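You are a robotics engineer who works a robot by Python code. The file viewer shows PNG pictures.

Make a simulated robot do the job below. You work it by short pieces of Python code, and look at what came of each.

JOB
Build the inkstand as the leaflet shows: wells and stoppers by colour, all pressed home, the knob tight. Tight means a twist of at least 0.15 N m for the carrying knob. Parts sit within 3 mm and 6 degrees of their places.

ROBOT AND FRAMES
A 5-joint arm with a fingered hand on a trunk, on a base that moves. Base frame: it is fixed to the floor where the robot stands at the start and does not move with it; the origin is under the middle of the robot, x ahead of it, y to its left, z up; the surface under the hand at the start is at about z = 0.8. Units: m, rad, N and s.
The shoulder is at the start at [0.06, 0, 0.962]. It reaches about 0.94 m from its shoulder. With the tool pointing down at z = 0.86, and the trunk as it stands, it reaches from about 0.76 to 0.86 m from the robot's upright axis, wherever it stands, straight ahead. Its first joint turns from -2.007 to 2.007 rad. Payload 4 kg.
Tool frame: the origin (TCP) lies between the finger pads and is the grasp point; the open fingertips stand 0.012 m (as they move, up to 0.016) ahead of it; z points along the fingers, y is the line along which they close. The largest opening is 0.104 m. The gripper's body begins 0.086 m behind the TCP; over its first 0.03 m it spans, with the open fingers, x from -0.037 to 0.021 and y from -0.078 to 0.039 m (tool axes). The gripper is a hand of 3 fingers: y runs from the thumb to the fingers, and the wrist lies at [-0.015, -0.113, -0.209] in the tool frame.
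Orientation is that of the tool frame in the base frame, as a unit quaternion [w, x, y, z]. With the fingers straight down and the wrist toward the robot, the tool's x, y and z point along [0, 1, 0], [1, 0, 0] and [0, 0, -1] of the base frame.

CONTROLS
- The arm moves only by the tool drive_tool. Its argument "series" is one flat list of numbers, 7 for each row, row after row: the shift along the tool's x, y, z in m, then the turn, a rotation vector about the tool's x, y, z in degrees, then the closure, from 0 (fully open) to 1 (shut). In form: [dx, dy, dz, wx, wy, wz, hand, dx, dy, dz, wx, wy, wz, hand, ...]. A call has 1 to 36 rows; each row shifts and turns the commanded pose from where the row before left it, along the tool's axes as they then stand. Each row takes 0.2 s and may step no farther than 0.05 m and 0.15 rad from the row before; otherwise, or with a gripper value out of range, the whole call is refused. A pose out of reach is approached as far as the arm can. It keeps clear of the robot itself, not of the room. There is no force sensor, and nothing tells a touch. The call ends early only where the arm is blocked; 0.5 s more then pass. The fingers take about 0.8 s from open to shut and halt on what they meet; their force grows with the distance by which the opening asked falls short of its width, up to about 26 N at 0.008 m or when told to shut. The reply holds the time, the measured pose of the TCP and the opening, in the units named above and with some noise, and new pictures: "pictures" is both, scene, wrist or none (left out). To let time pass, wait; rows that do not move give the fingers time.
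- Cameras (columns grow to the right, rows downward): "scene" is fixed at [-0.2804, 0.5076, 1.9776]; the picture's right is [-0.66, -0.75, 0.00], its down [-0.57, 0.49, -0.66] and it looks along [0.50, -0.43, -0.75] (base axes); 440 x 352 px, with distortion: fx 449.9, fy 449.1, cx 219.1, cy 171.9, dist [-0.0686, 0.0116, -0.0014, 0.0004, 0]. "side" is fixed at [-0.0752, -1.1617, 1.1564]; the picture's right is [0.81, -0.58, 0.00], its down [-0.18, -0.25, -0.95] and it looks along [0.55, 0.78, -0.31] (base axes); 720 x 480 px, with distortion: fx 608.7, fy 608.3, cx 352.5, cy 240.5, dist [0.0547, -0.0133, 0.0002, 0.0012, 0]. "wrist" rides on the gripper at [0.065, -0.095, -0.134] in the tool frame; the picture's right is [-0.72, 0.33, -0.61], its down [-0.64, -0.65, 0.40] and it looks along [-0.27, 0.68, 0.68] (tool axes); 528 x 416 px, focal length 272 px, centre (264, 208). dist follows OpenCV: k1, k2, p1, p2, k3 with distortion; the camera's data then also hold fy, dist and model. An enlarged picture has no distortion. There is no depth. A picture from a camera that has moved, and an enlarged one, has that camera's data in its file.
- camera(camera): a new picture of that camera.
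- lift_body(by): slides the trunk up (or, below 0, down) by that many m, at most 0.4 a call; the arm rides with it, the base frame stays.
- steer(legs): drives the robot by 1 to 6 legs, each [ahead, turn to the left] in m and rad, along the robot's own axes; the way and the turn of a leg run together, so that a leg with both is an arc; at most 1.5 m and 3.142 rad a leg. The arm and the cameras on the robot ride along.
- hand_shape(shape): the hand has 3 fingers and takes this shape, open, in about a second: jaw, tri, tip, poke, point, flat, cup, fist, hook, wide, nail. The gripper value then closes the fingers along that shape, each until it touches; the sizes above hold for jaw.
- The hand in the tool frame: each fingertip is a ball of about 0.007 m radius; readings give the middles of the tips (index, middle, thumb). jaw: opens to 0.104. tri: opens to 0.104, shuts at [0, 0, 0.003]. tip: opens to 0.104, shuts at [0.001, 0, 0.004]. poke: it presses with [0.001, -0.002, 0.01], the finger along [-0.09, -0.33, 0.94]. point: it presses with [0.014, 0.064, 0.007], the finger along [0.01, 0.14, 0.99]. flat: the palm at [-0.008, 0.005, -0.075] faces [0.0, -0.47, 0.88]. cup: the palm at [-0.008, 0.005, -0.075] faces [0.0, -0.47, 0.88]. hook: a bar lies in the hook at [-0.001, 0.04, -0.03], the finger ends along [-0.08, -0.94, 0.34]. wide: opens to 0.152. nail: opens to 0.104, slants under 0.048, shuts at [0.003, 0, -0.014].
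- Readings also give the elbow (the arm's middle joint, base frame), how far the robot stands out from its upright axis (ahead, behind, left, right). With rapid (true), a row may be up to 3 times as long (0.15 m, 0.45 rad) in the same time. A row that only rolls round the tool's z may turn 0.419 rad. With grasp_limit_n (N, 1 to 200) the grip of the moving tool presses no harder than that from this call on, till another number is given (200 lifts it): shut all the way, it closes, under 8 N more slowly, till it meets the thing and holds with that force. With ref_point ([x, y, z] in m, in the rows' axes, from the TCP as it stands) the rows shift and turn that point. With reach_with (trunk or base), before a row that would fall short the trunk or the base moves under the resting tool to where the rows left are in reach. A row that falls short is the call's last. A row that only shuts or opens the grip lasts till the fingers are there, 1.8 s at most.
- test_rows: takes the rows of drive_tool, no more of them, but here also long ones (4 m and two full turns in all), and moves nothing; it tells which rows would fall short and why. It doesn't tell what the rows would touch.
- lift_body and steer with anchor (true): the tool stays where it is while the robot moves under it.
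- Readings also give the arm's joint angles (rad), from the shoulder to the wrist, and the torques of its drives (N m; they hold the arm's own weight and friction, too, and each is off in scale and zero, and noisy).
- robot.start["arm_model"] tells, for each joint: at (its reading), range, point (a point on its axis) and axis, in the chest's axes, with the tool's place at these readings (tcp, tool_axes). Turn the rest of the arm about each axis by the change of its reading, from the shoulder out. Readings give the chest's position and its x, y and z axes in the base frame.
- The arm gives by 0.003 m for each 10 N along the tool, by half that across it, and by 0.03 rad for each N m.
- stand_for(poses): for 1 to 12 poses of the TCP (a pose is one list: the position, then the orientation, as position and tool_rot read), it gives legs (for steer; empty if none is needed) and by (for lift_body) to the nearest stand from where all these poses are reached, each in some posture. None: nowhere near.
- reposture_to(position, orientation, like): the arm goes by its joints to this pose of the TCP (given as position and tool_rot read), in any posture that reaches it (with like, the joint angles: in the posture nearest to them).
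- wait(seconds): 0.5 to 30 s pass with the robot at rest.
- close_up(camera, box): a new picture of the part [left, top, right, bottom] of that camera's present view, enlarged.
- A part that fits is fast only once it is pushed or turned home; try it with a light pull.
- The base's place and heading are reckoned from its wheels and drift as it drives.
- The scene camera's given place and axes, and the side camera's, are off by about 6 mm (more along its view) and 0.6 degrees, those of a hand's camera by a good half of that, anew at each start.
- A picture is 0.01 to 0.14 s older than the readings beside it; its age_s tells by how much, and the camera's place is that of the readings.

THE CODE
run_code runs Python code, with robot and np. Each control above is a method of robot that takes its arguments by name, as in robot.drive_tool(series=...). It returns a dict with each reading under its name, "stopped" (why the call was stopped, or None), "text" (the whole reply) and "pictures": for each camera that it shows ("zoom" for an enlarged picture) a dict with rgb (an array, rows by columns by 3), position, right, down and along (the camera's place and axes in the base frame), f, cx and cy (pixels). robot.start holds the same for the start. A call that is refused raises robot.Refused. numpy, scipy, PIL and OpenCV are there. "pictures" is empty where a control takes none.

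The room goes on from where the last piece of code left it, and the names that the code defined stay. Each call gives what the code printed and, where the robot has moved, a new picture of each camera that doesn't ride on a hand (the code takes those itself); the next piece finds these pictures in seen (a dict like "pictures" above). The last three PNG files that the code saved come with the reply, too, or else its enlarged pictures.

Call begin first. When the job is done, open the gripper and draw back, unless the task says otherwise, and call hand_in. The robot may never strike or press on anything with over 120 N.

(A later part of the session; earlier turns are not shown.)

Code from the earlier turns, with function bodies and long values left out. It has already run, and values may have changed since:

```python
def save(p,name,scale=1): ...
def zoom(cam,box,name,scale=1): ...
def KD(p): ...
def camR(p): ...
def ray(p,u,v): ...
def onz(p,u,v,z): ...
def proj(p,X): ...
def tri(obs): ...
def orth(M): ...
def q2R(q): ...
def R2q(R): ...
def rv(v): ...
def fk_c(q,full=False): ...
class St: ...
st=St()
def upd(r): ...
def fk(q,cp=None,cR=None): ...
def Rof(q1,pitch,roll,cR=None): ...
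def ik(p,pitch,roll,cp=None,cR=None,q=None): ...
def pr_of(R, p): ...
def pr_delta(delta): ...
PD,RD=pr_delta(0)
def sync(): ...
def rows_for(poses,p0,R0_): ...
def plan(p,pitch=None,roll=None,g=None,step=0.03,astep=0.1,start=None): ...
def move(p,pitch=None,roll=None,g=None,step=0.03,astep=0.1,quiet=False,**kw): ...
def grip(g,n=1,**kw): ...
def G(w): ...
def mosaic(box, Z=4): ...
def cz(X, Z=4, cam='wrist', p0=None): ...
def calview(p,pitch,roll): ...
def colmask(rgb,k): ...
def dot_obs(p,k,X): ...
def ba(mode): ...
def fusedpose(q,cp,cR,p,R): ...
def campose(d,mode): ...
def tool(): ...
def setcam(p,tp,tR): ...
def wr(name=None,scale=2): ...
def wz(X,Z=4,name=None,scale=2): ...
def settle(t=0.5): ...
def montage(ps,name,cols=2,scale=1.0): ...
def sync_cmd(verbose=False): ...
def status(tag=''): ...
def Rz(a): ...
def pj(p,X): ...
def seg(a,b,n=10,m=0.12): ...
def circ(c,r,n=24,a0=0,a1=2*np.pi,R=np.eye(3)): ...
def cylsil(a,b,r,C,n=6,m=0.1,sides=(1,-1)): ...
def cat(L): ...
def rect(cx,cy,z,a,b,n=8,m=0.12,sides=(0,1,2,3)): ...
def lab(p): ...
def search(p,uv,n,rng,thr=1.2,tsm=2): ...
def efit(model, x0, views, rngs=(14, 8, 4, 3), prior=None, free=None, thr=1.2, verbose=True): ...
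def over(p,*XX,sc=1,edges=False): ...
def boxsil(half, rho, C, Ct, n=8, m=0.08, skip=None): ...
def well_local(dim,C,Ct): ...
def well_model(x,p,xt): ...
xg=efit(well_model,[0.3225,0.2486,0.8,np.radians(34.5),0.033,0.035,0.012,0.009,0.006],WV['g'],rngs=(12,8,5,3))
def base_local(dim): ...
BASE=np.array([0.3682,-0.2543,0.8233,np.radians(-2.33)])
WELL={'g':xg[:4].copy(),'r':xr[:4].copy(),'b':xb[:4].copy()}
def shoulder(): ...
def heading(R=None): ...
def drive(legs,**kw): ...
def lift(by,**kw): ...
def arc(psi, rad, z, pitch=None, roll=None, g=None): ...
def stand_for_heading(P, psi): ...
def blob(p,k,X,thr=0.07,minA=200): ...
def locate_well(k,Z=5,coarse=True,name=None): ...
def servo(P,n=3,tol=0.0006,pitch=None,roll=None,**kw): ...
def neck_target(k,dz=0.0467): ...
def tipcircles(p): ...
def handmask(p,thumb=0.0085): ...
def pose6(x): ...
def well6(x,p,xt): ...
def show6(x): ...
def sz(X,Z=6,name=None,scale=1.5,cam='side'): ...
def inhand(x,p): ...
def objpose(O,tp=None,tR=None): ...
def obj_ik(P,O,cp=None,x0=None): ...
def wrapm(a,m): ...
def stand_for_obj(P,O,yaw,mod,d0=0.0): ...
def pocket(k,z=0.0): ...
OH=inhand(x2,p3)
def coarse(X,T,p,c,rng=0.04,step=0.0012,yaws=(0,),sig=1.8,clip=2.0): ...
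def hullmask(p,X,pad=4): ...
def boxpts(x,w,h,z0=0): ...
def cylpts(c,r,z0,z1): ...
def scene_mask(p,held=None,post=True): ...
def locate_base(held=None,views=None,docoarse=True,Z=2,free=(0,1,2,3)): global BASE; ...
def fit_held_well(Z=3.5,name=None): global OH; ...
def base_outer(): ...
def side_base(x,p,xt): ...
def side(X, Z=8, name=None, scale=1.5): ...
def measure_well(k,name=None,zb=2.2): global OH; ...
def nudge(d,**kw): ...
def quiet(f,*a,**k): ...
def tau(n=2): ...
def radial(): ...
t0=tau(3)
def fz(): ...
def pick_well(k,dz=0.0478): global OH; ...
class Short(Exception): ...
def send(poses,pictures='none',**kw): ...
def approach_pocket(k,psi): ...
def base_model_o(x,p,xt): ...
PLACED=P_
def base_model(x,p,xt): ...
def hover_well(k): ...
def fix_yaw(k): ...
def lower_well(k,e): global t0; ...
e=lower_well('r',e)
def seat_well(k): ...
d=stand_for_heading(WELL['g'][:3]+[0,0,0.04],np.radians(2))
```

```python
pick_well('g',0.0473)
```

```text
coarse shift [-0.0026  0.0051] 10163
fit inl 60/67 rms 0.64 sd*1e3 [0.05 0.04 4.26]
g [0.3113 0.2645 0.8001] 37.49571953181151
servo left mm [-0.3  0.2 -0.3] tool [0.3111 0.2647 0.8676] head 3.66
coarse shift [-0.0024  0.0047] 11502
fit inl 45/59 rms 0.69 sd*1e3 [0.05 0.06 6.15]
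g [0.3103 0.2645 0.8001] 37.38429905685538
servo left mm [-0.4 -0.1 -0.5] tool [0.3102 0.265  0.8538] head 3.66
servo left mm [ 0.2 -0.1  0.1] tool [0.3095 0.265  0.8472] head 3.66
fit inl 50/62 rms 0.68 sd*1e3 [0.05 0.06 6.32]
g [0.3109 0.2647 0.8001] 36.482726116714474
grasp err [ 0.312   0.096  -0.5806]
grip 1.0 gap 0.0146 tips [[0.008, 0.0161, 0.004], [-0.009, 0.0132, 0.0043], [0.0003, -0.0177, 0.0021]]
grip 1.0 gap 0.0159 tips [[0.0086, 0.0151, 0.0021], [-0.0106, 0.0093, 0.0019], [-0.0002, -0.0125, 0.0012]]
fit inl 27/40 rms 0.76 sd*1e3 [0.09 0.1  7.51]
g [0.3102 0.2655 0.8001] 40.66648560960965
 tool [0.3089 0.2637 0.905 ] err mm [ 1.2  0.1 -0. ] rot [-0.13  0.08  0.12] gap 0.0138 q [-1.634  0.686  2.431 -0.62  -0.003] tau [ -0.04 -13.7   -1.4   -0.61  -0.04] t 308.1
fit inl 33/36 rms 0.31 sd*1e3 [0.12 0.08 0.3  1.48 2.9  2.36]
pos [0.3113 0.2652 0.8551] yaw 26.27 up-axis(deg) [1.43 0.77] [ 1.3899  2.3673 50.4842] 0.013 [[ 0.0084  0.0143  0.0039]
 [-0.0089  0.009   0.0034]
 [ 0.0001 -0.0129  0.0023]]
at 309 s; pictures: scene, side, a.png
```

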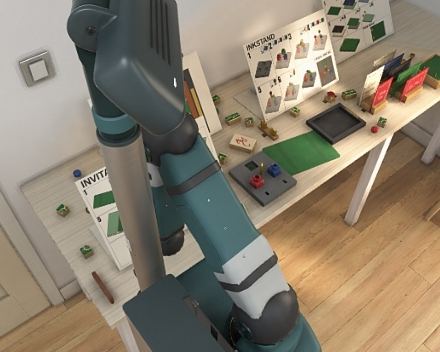

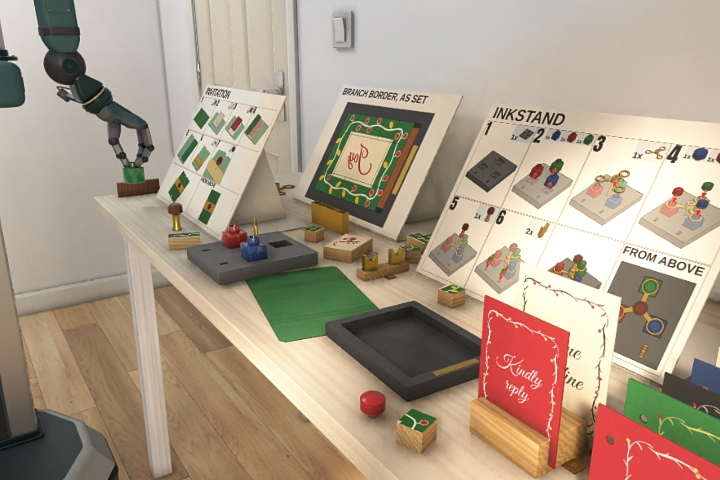

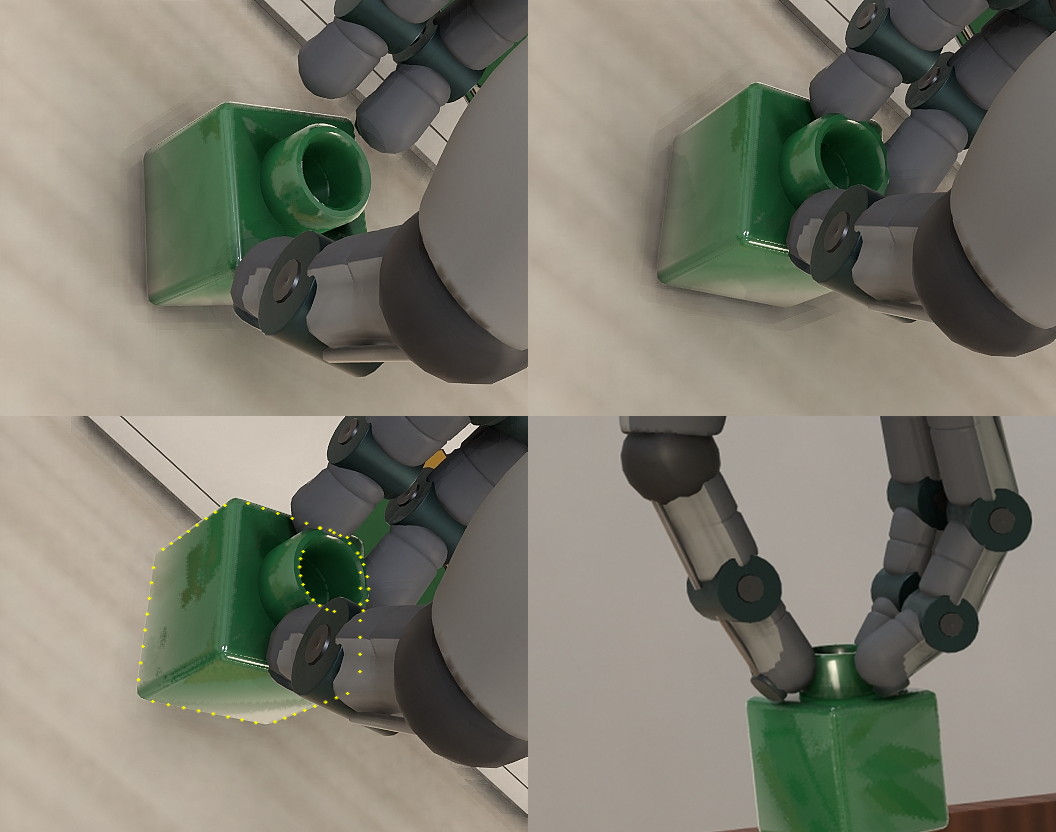

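```python
for i in range(3):
    settle(1.5); quiet(fit_held_well); print(st.gap,st.tips.ravel(),OH[0]*1e3,show6(objpose(OH)))
nudge([0,0,0.003]); quiet(fit_held_well); print(st.gap,st.tips.ravel(),OH[0]*1e3,show6(objpose(OH)))
```

```text
0.0123 [ 0.0084  0.0143  0.0039 -0.0089  0.009   0.0034  0.0001 -0.0129  0.0023] [ 1.4182  2.6317 50.4523] pos [0.3115 0.2652 0.8551] yaw 26.56 up-axis(deg) [0.89 0.74]
0.0129 [ 0.0091  0.0144  0.0023 -0.0089  0.009   0.0034 -0.001  -0.0132  0.0024] [ 2.6358  2.5745 49.6319] pos [0.3114 0.2665 0.8559] yaw 27.51 up-axis(deg) [ 0.37 -0.81]
0.0129 [ 0.0091  0.0144  0.0023 -0.0089  0.009   0.0034 -0.001  -0.0132  0.0024] [ 2.3573  2.96   50.5284] pos [0.3118 0.2662 0.855 ] yaw 27.46 up-axis(deg) [ 0.7  -0.86]
0.0129 [ 0.0091  0.0144  0.0023 -0.0089  0.009   0.0034 -0.001  -0.0132  0.0024] [ 2.7741  2.4039 49.1755] pos [0.3112 0.2665 0.859 ] yaw 27.49 up-axis(deg) [ 0.26 -0.8 ]
at 314 s; pictures: scene, side, 650_zoom.png, 652_zoom.png, 655_zoom.png
```

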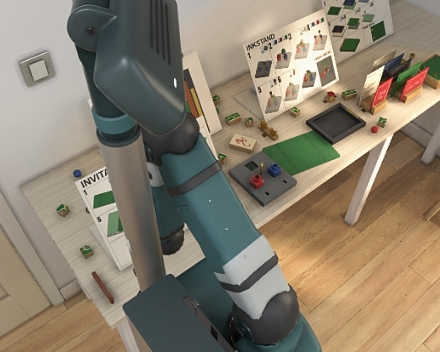

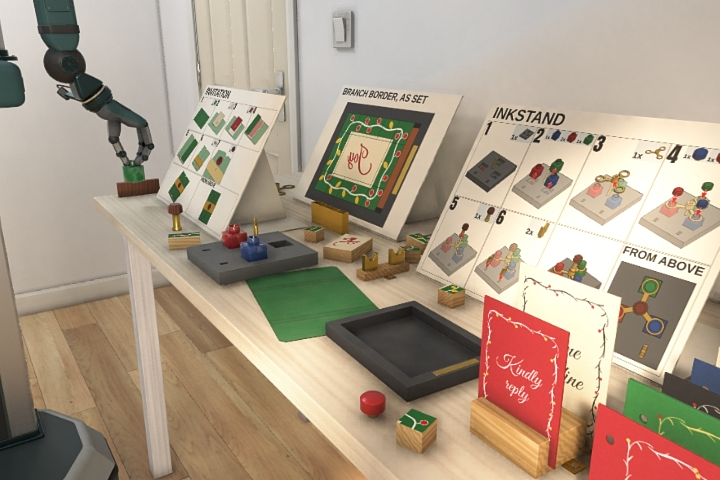

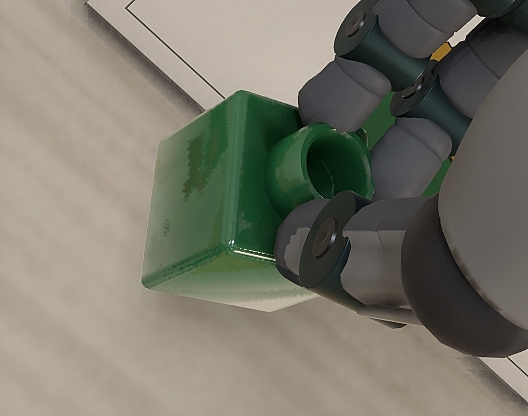

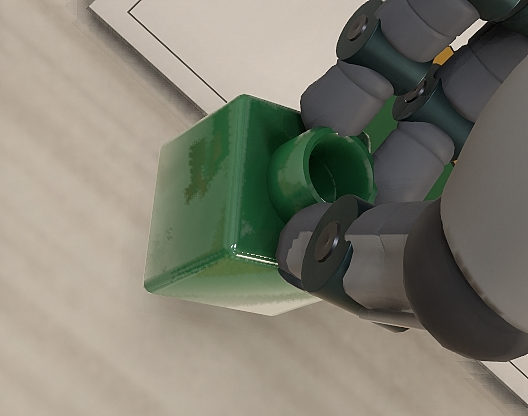

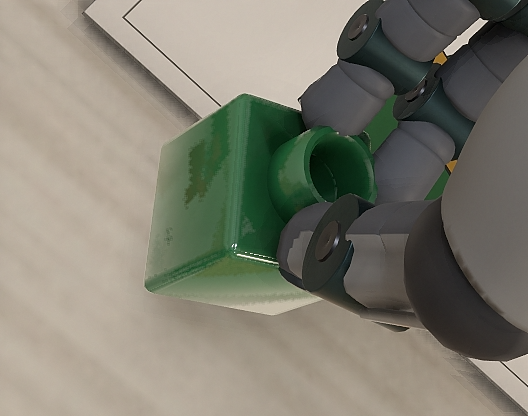

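```python
t0=tau(2)
xo=objpose(OH); nudge([0,0,0.803-xo[2]],step=0.012)
for i in range(5):
    nudge([0,0,-0.0015]); print(tool()[0][2].round(4),fz().round(1))
    if fz()>1.5: break
xo=objpose(OH); grip(G(0.032)); move(st.pc+[0,0,0.03],step=0.01,quiet=True); settle()
Ro=rv(xo[3:6]); WELL['g']=np.r_[xo[:2],0.8001,np.arctan2(Ro[1,0],Ro[0,0])]
def pick_well(k,dz=0.0473,F=8,xb=0.0005):
    global OH
    locate_well(k,Z=3.5,coarse=False)
    tgt=lambda: neck_target(k,dz)+st.Rc[:,0]*xb
    servo(tgt()+[0,0,0.006]); servo(tgt(),step=0.003); settle()
    p1=locate_well(k,Z=3.5,coarse=False); e=tgt()-tool()[0]; print('grasp err',e*1e3)
    if np.abs(e).max()>0.004: print('too far off'); save(p1,'a.png'); return
    grip(1.0,grasp_limit_n=7); grip(1.0,grasp_limit_n=F); settle()
    p2=locate_well(k,Z=3.5,coarse=False); x=np.r_[WELL[k][:3],0,0,WELL[k][3]]; OH=inhand(x,p2)
    move(st.pc+[0,0,0.008],step=0.004,quiet=True); move(st.pc+[0,0,0.02],step=0.015); settle()
    p=wz(objpose(OH)[:3]+[0,0,0.02],3.5); p['mask']=handmask(p); x=efit(well6,objpose(OH),[p],rngs=(16,10,6,4,3)); OH=inhand(x,p); print(show6(x),OH[0]*1e3,st.gap,st.tips)
    montage([p1,p2,over(p,well6(x,p,x)[0]),sz(tool()[0],9)['rgb'][30:446,96:624]],'a.png')
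pick_well('g')
for i in range(2):
    settle(1.5); quiet(fit_held_well); print(st.gap,st.tips.ravel(),OH[0]*1e3,show6(objpose(OH)))
```

```text
0.8512 -2.9
0.8496 -1.6
0.8477 -2.9
0.8479 0.5
0.8475 2.4
grip 0.6923076923076923 gap 0.0349 tips [[0.0097, 0.0243, 0.0042], [-0.0083, 0.0229, 0.0026], [0.0008, -0.025, 0.0036]]
fit inl 45/65 rms 0.78 sd*1e3 [0.07 0.09 9.29]
g [0.3103 0.2661 0.8001] 26.602504539010695
servo left mm [ 0.5 -0.2  1.2] tool [0.3093 0.2671 0.8522] head 3.7
servo left mm [-0.   0.1 -0.8] tool [0.3098 0.2669 0.8482] head 3.7
fit inl 44/56 rms 0.67 sd*1e3 [0.05 0.06 7.14]
g [0.3109 0.2656 0.8001] 25.432592708183886
grasp err [ 0.8288 -0.0726 -0.6762]
grip 1.0 gap 0.0165 tips [[0.0097, 0.0135, 0.004], [-0.0098, 0.0139, 0.0033], [-0.0002, -0.0166, 0.0027]]
grip 1.0 gap 0.0161 tips [[0.0086, 0.0127, 0.0028], [-0.0083, 0.0127, 0.0038], [0.0003, -0.0148, 0.0027]]
fit inl 42/61 rms 0.71 sd*1e3 [0.06 0.06 7.05]
g [0.3102 0.266  0.8001] 25.620230021856162
 tool [0.3092 0.267  0.8755] err mm [1.5 0.1 1.4] rot [ 0.1  -0.01 -0.2 ] gap 0.0118 q [-1.641  0.792  2.391 -0.688  0.003] tau [ -0.46 -13.94  -1.93  -0.7   -0.12] t 334.1
fit inl 29/33 rms 0.36 sd*1e3 [0.2  0.14 0.5  2.19 4.67 2.69]
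pos [0.3104 0.2654 0.8243] yaw 31.74 up-axis(deg) [ 0.77 -0.11] [-1.7541  1.3119 51.1114] 0.0119 [[ 0.0096  0.0107  0.004 ]
 [-0.0087  0.0122  0.0047]
 [ 0.0003 -0.0148  0.0027]]
0.0123 [ 0.0096  0.0111  0.0037 -0.0087  0.0122  0.0047  0.0003 -0.0148  0.0027] [-1.7834  1.1841 51.0812] pos [0.3102 0.2654 0.8244] yaw 30.35 up-axis(deg) [0.91 0.32]
0.0123 [ 0.0096  0.0111  0.0037 -0.0087  0.0122  0.0047  0.0003 -0.0148  0.0027] [-1.8103  1.2524 51.2539] pos [0.3102 0.2654 0.8242] yaw 30.28 up-axis(deg) [0.95 0.26]
at 338 s; pictures: scene, side, a.png
```

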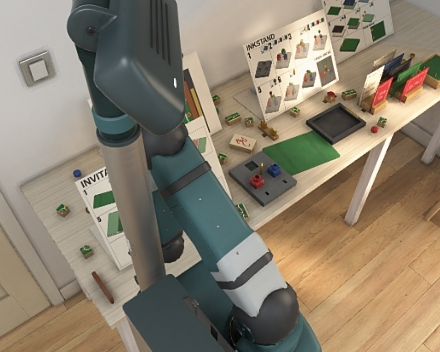

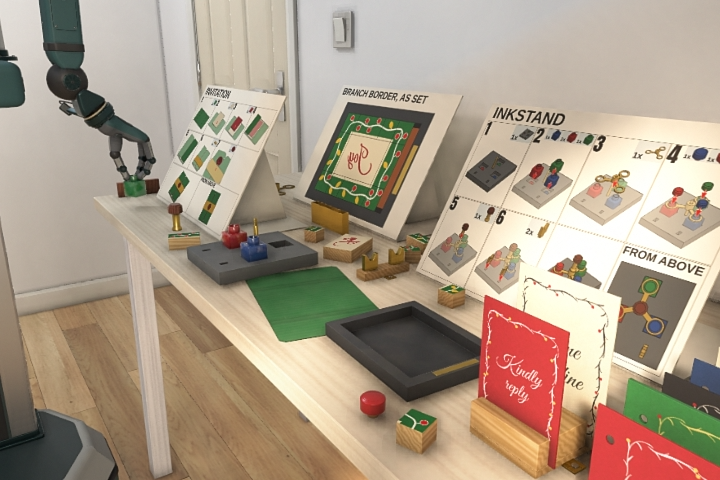

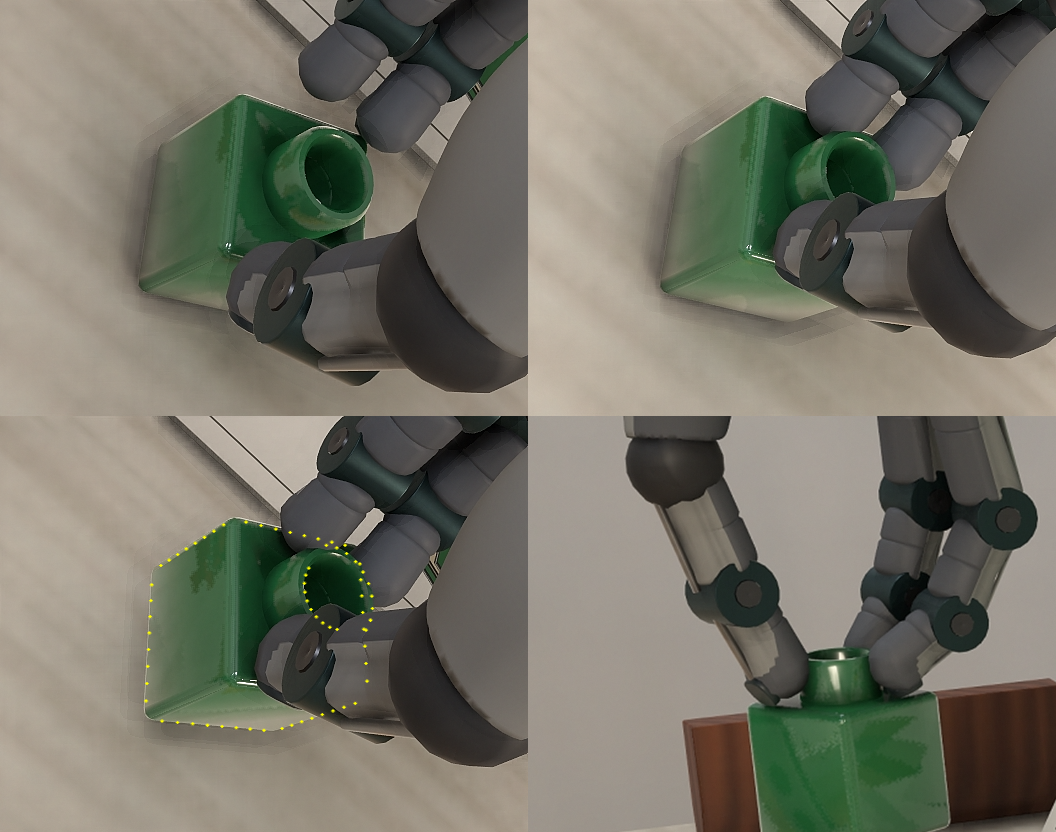

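```python
move(st.pc+[0,0,0.06],step=0.02,quiet=True)
approach_pocket('g',-27)
```

```text
0.21548543295420403
base [-0.0945  0.0826 -1.574 ] -90.2 shoulder [-0.0945  0.0194  1.2296] tcp [ 0.3301 -0.0035  0.9869] stopped None
 tool [ 0.4217 -0.229   0.9706] err mm [-2.6  1.7  0.9] rot [ 0.14  0.02 -0.1 ] gap 0.0123 q [-1.103  0.696  1.916 -0.129  0.012] tau [ -0.04 -17.06  -4.9   -0.79  -0.13] t 344.4
coarse 1.29 [-1.6  2.   0. ] 1.0
fit inl 96/98 rms 0.31 sd*1e3 [0.04 0.04 0.11 0.57]
base [ 0.3788 -0.231   0.8229] -0.14
fit inl 30/33 rms 0.49 sd*1e3 [0.13 0.23 0.54 3.57 4.29 3.38]
held pos [ 0.4216 -0.2306  0.9216] yaw -1.02 up-axis(deg) [-0.65  0.42] in hand [-0.7501  0.1125 48.4738]
drive needed 0.010451159530274147 yaw err -0.9304168066103362
base [-0.0946  0.0676 -1.582 ] -90.6 shoulder [-0.0941  0.0062  1.229 ] tcp [ 0.4212 -0.2415  0.9688] stopped None
 tool [ 0.4245 -0.2307  0.9617] err mm [-0.3  0.2  0.3] rot [-0.06  0.05 -0.17] gap 0.0123 q [-1.119  0.717  1.908 -0.127  0.016] tau [ -1.18 -17.39  -5.12  -0.8    0.  ] t 346.3
coarse 1.28 [-0.4  0.8  0. ] 1.0
fit inl 90/90 rms 0.29 sd*1e3 [0.04 0.04 0.1  0.55]
base [ 0.379  -0.2302  0.8235] -0.02
fit inl 31/33 rms 0.31 sd*1e3 [0.08 0.13 0.32 2.15 2.62 2.22]
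held pos [ 0.4248 -0.2309  0.9139] yaw -0.15 up-axis(deg) [-0.17  0.16] in hand [-0.7684  0.1237 48.2832]
drive needed 0.0007127516710422318 yaw err -0.06442634786605383
at 347 s; pictures: scene, side, a.png
```

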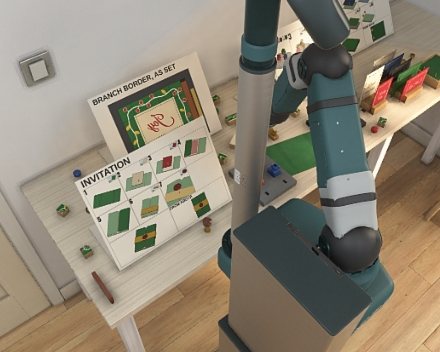

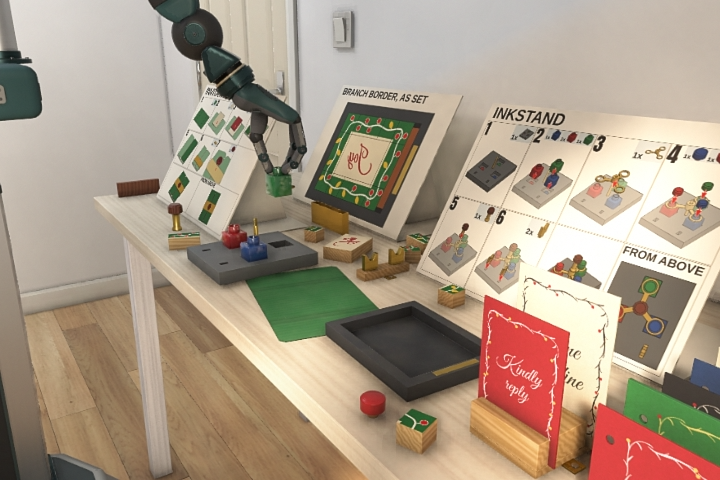

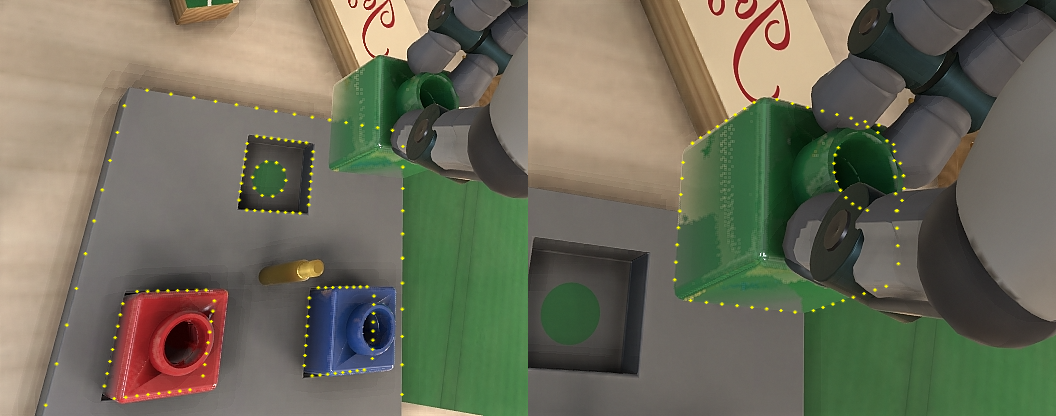

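```python
e=hover_well('g')
```

```text
WELL err mm [-0.04  1.1  17.46] yaw 0.75 tilt [ 0.36 -0.36] in hand [-0.7121  0.0898 48.6826]
WELL err mm [ 0.31 -0.07  3.71] yaw 0.58 tilt [ 0.14 -0.06] in hand [-0.7882  0.1328 48.7845]
WELL err mm [-0.25 -0.91  2.26] yaw 0.67 tilt [ 0.25 -0.07] in hand [-0.7634  0.1171 48.7507]
WELL err mm [-0.15  0.54  1.69] yaw 0.78 tilt [ 0.19 -0.08] in hand [-0.7798  0.1306 48.7718]
WELL err mm [-0.28 -0.37  1.79] yaw 0.67 tilt [ 0.29 -0.07] in hand [-0.801   0.1729 48.8325]
at 354 s; pictures: scene, side, a.png
```

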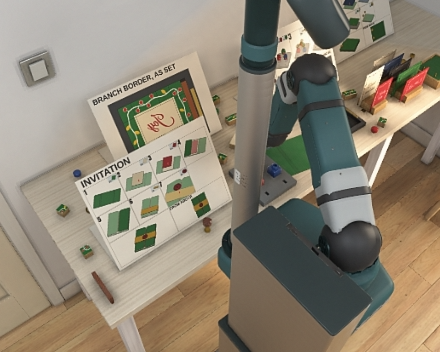

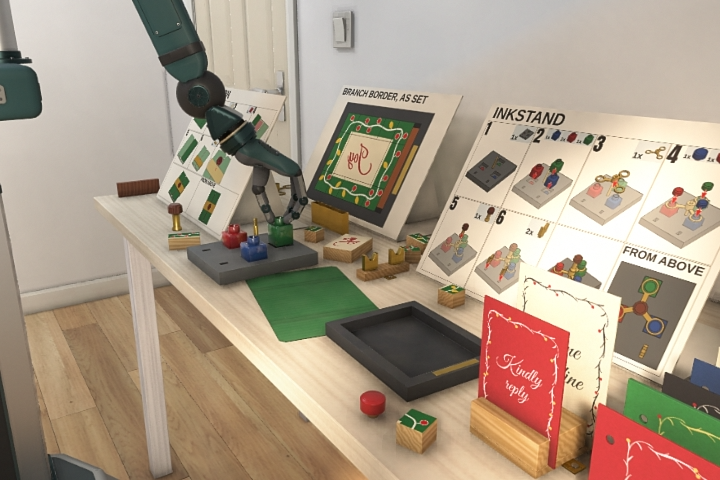

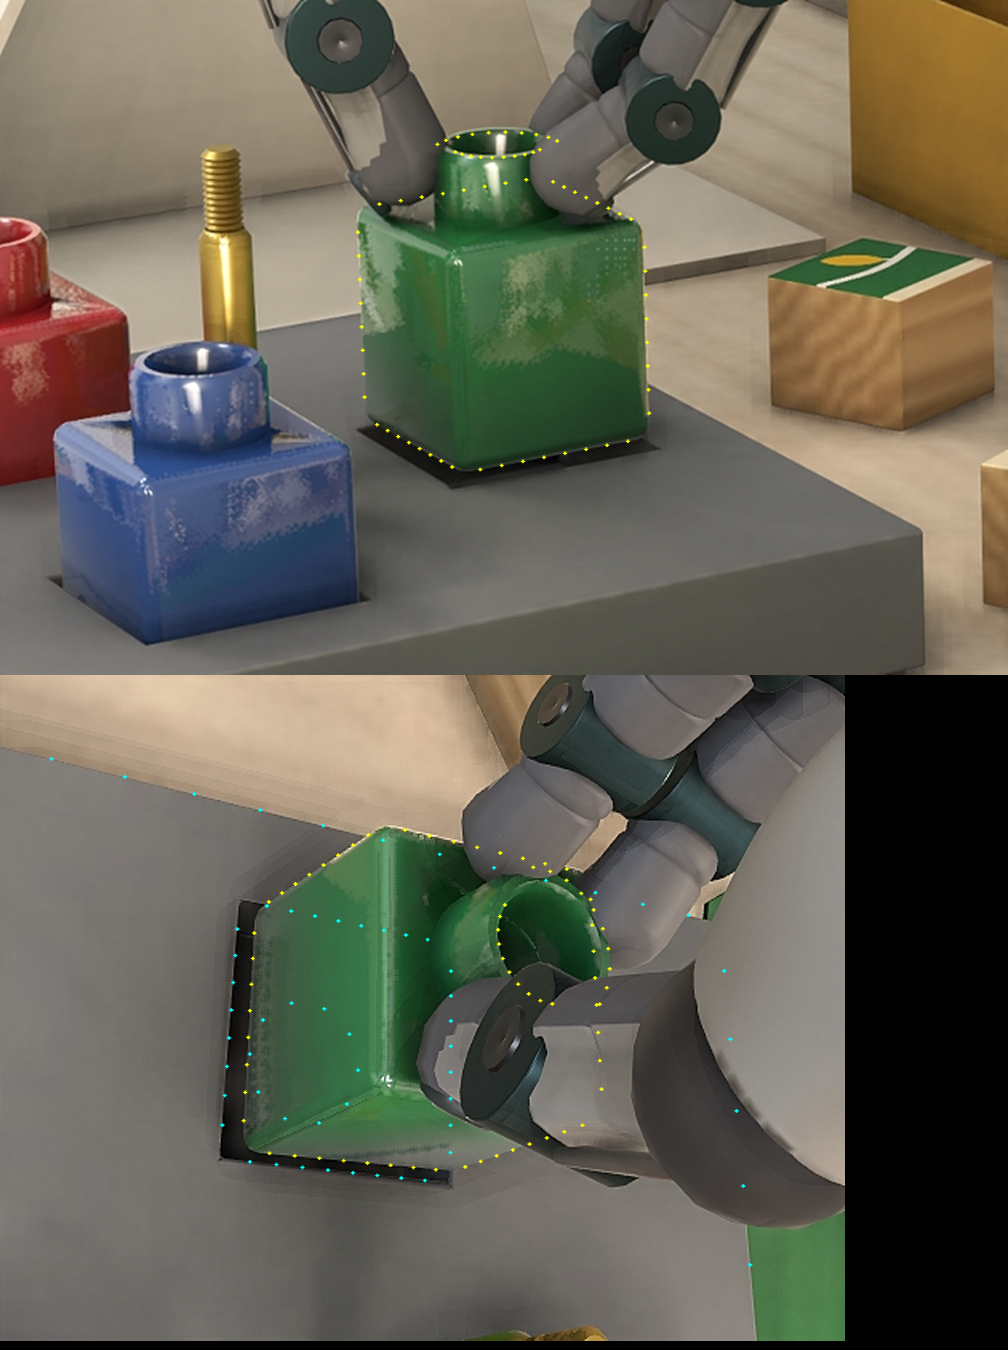

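```python
e=lower_well('g',e)
if e[2]<-0.002 and fz()<2:
    seat_well('g'); side(BASE[:3]+[0,0,0.02],6,'b.png')
```

```text
F 0.5
WELL err mm [ 0.59 -0.32 -1.16] yaw -2.75 tilt [-0.13 -0.02] in hand [-0.6301  0.2278 48.4455]
at 356 s; pictures: scene, side, a.png
```

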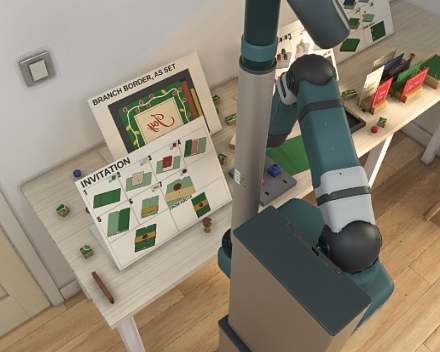

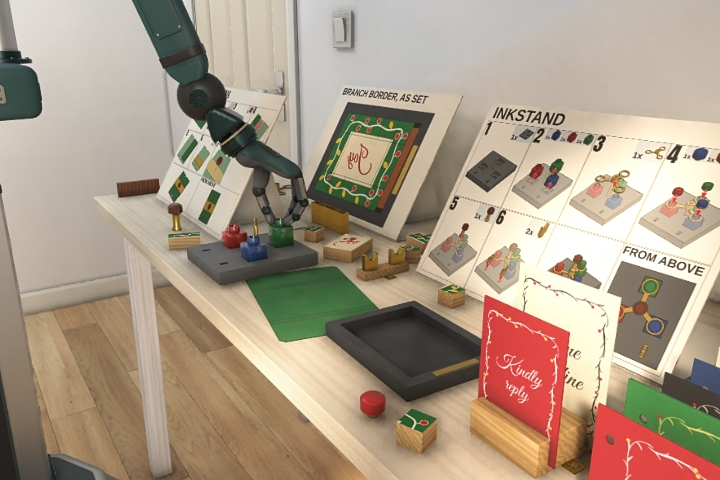

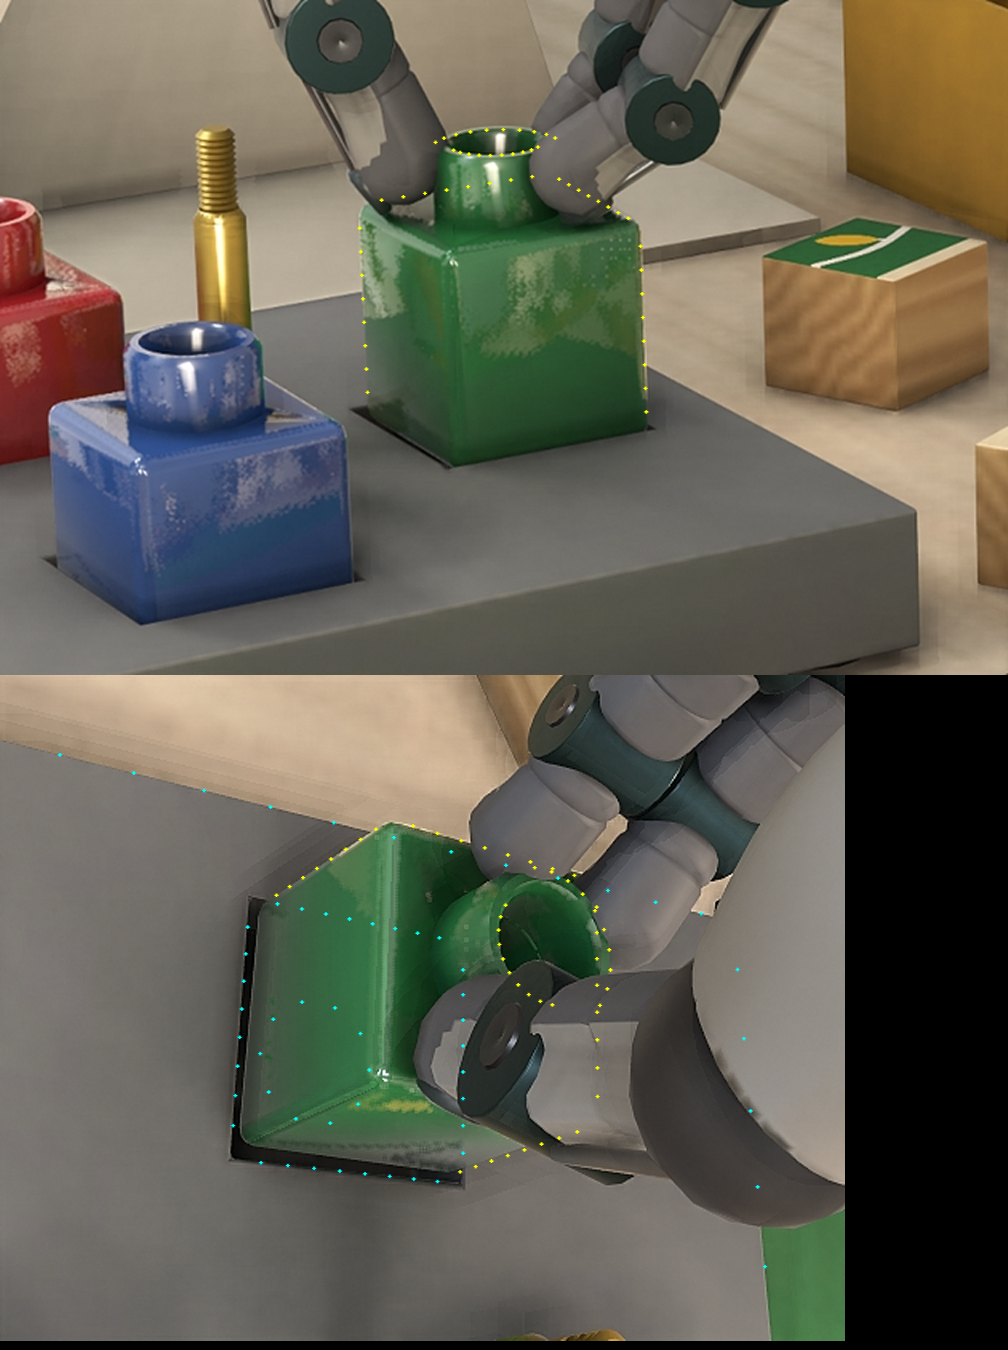

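```python
nudge([-0.0005,0.0004,-0.0002]); nudge([0,0,-0.002],step=0.001); print(fz().round(1)); e=quiet(measure_well,'g','a.png',zb=1.8)
if e[2]<-0.002 and fz()<2:
    seat_well('g'); side(BASE[:3]+[0,0,0.02],6,'b.png')
```

```text
0.9
WELL err mm [-0.54  0.19 -3.76] yaw -2.08 tilt [-0.03 -0.82] in hand [-0.9152  0.4644 48.9208]
z 0.8621 F -0.2
cmd z 0.8585 z 0.8612 F 2.5
cmd z 0.856 z 0.8606 F 7.8
cmd z 0.8535 z 0.8602 F 12.3
cmd z 0.851 z 0.8595 F 15.5
cmd z 0.8485 z 0.8594 F 21.4
WELL err mm [  0.21   0.02 -11.24] yaw -0.99 tilt [-0.3   0.13] in hand [-1.3563 -0.0124 47.512 ]
grip 0.7403846153846154 gap 0.0294 tips [[0.0087, 0.0196, 0.004], [-0.0092, 0.0209, 0.0031], [-0.0002, -0.0224, 0.0027]]
at 370 s; pictures: scene, side, a.png, b.png
```

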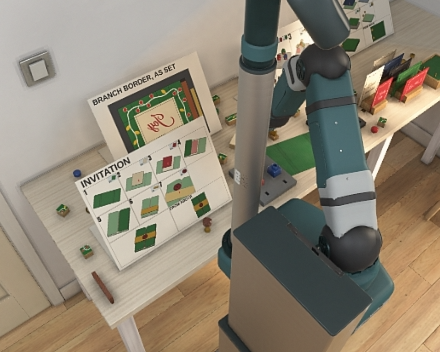

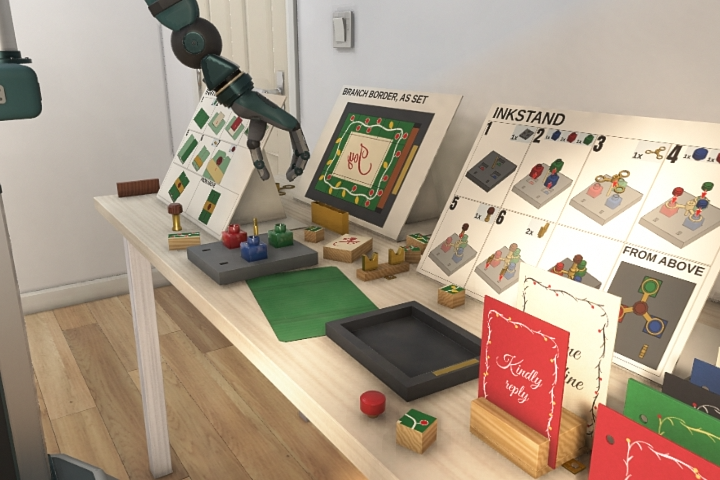

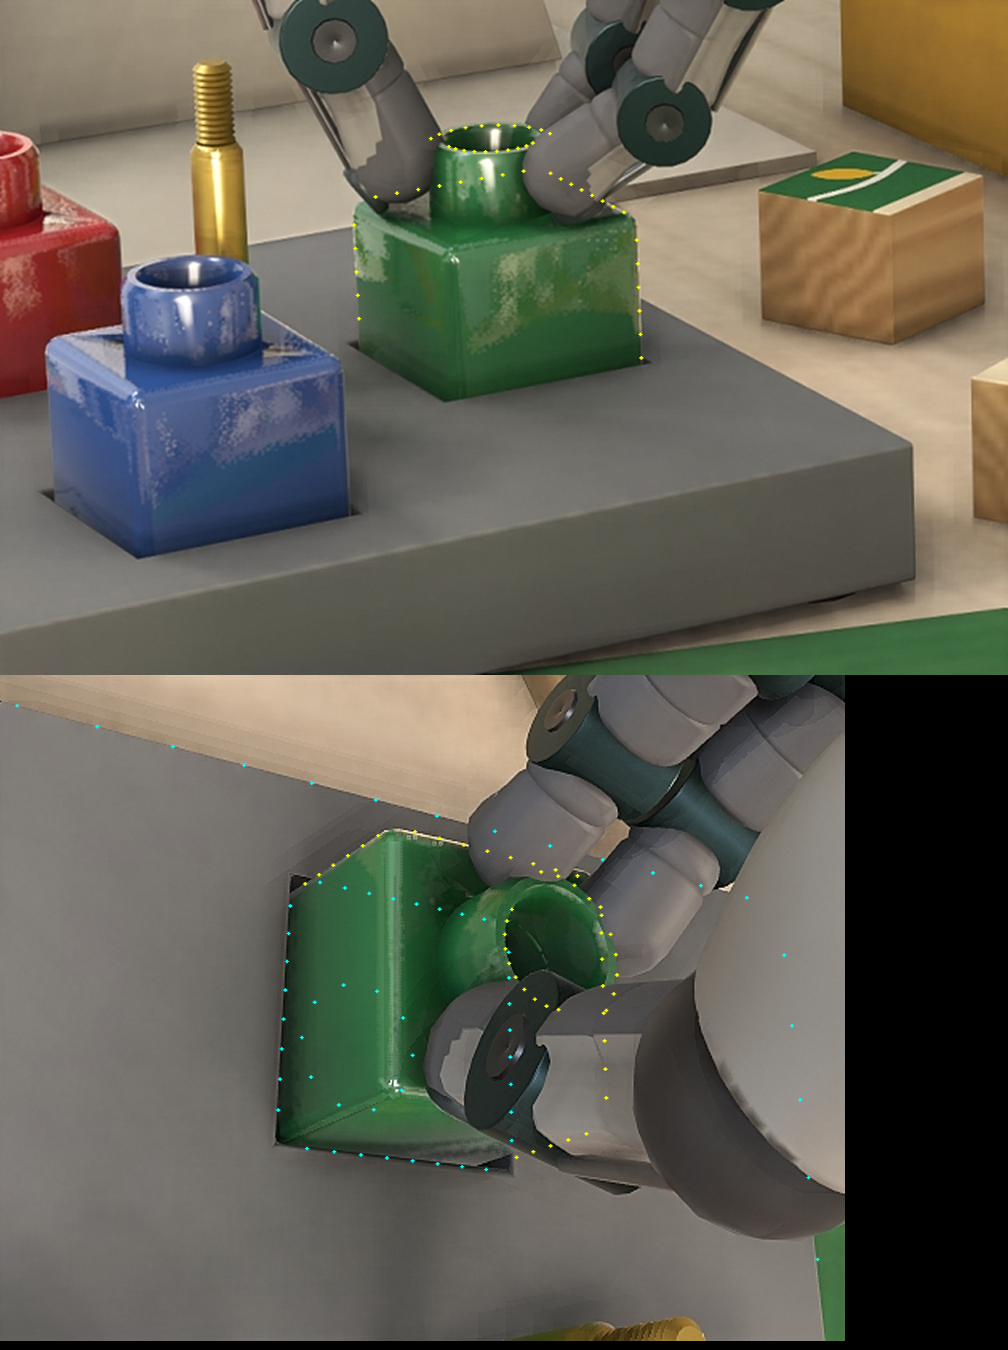

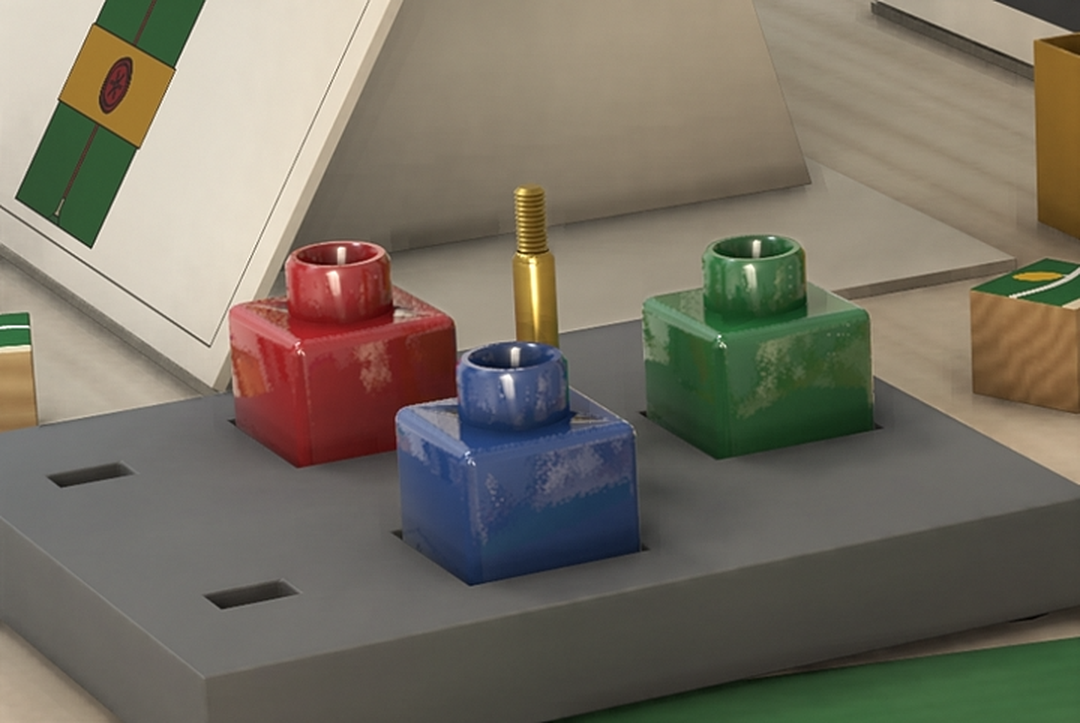

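```python
move([0.34,-0.05,1.02],PD,RD,quiet=True)
lift(0.08)
move([0.34,-0.02,1.17],PD,RD)
drive([[-0.45,0]])
move([0.42,0.42,1.17],PD,RD); settle()
Y1=wr('a.png')
move([0.42,0.42,1.2],np.radians(150),np.radians(-75)); settle()
Y2=wr('b.png')
move([0.42,0.42,1.17],PD,RD)
```

```text
chest [-0.0943  0.0694  1.3079] tcp [ 0.3411 -0.052   1.0983] stopped None
 tool [ 0.3406 -0.0206  1.17  ] err mm [ 0.6 -0.6 -0. ] rot [ 0.09 -0.15 -0.18] gap 0.0277 q [-1.475  0.124  2.374 -0.005  0.003] tau [-1.24 -8.01 -5.33 -0.66 -0.02] t 375.0
base [-0.0907  0.518  -1.577 ] -90.4 shoulder [-0.0901  0.4622  1.3073] tcp [0.3447 0.4334 1.1707] stopped None
 tool [0.4215 0.4212 1.169 ] err mm [ 1.5  1.2 -1. ] rot [0.11 0.19 0.09] gap 0.0277 q [-1.466  0.304  2.115  0.08   0.002] tau [  0.18 -12.54  -6.03  -0.69  -0.03] t 379.8
 tool [0.4201 0.4205 1.2006] err mm [0.1 0.5 0.6] rot [ 0.12 -0.18 -0.12] gap 0.0277 q [-1.555  0.265  2.039  0.311 -1.306] tau [  0.35 -11.41  -5.57  -0.45  -0.07] t 384.0
 tool [0.4206 0.4208 1.1696] err mm [ 0.6  0.8 -0.4] rot [ 0.08 -0.22  0.04] gap 0.0277 q [-1.468  0.3    2.122  0.07   0.002] tau [ -0.65 -12.19  -6.17  -0.71  -0.12] t 388.0
at 388 s; pictures: scene, side, a.png, b.png
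```

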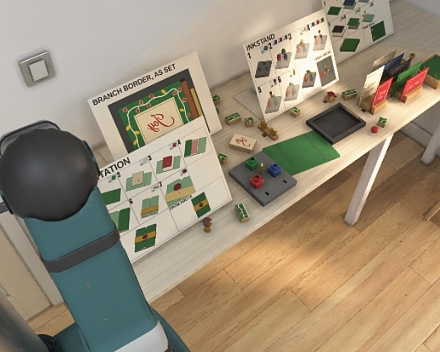

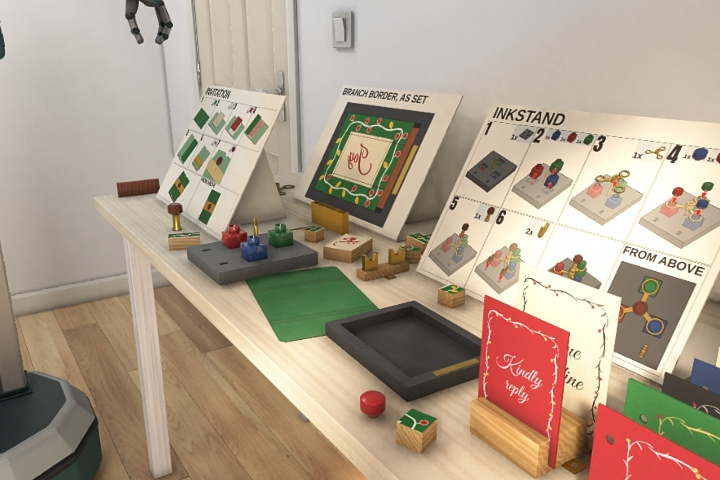

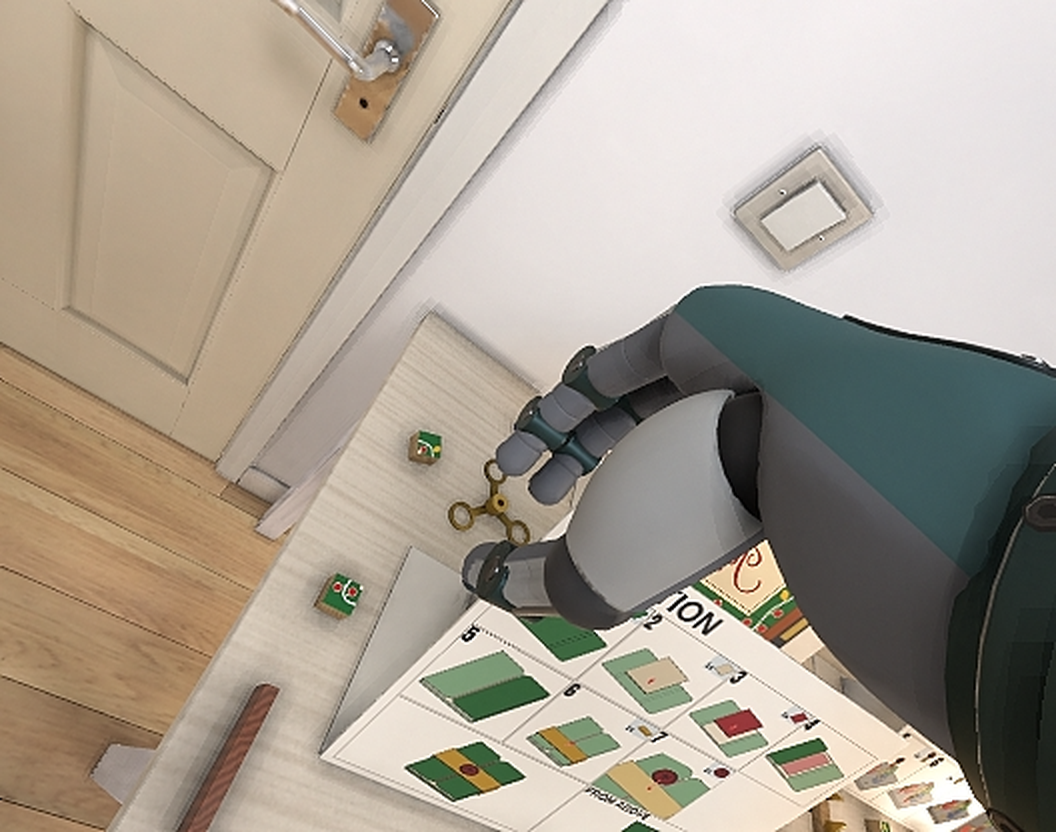

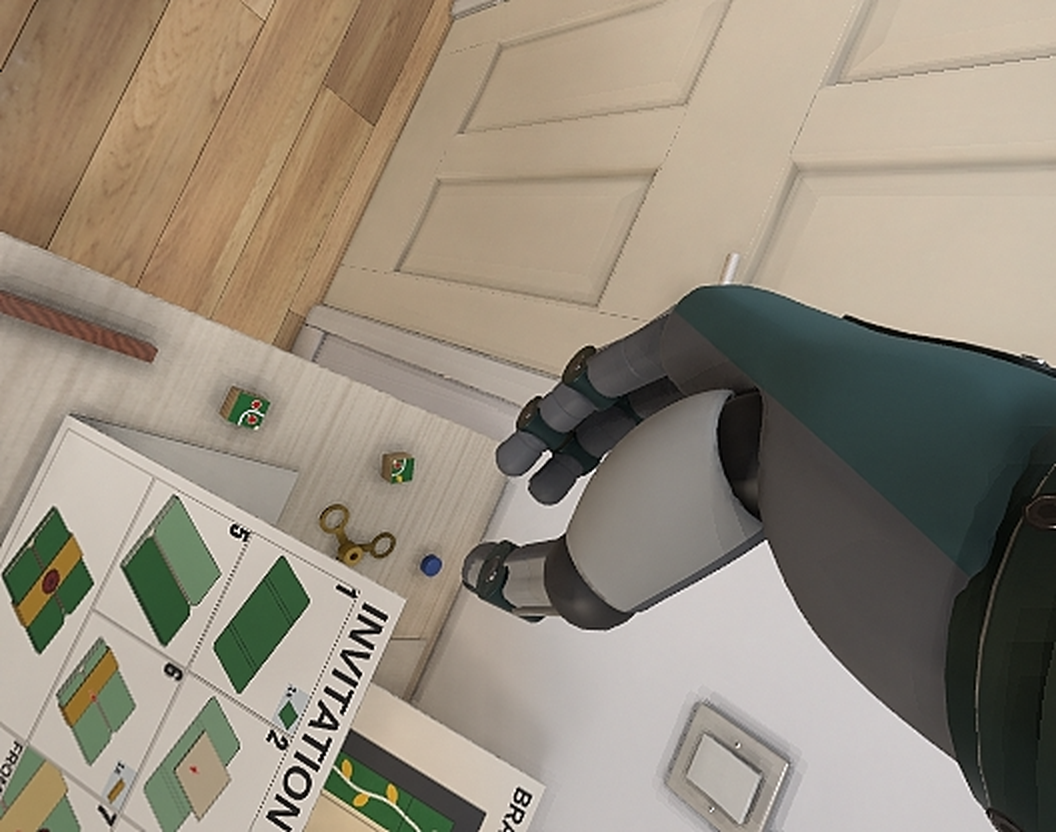

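```python
h=lambda p,u,v:(p,u/2,v/2)
for n,a,b in [('hub',(500,504),(354,556)),('ringA',(460,517),(335,519)),('ringB',(493,473),(383,545)),('block1',(430,446),(403,467)),('block2',(347,594),(251,410)),('card bottom',(320,757),(70,414)),('foot',(412,547),(299,469)),('door bottom',(217,466),(316,306)),('switch',(803,213),(727,768))]:
    print(n,tri([h(Y1,*a),h(Y2,*b)]))
print('rings',[onz(Y1,u/2,v/2,0.802) for u,v in [(460,517),(493,473),(517,534)]])
print('table BL',onz(Y1,432/2,312/2,0.8),'left edge',onz(Y1,110/2,826/2,0.8),'leg foot',onz(Y1,256/2,528/2,0),onz(Y1,90/2,772/2,0))
print('card top',onz(Y2,405/2,600/2,1.067),'border top',onz(Y2,545/2,789/2,1.07),'blue',onz(Y2,431/2,565/2,0.82),'door far',onz(Y2,452/2,18/2,0))
move([0.48,0.40,1.15],np.radians(150),np.radians(-10)); settle()
Y3=wz([0.65,0.235,0.81],4,'a.png'); wr('b.png');
```

```text
hub (array([0.6422, 0.2564, 0.834 ]), [0.0013, 0.0013])
ringA (array([0.6148, 0.2861, 0.8123]), [0.0022, 0.0022])
ringB (array([0.6893, 0.2663, 0.8117]), [0.0024, 0.0024])
block1 (array([0.6368, 0.3663, 0.8574]), [0.0005, 0.0005])
block2 (array([0.4742, 0.3733, 0.8484]), [0.0007, 0.0007])
card bottom (array([0.3687, 0.327 , 0.8197]), [0.0005, 0.0005])
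foot (array([0.5481, 0.33  , 0.8263]), [0.0007, 0.0007])
door bottom (array([ 0.902 ,  0.5453, -0.0959]), [0.0005, 0.0005])
switch (array([0.8059, 0.2612, 1.204 ]), [0.0005, 0.0005])
rings [array([0.6186, 0.2834, 0.802 ]), array([0.6938, 0.2637, 0.802 ]), array([0.6399, 0.2069, 0.802 ])]
table BL [0.8539 0.4248 0.8   ] left edge [0.2964 0.4319 0.8   ] leg foot [0.7831 0.3973 0.    ] [0.3034 0.4022 0.    ]
card top [0.5176 0.3222 1.067 ] border top [0.7885 0.1425 1.07  ] blue [0.7692 0.2519 0.82  ] door far [0.8629 1.3384 0.    ]
 tool [0.4803 0.4011 1.1505] err mm [0.3 1.1 0.5] rot [0.06 0.19 0.04] gap 0.0277 q [-1.456  0.52   1.787  0.314 -0.173] tau [ -1.06 -15.44  -5.99  -0.57  -0.14] t 389.3
at 390 s; pictures: scene, side, a.png, b.png
```

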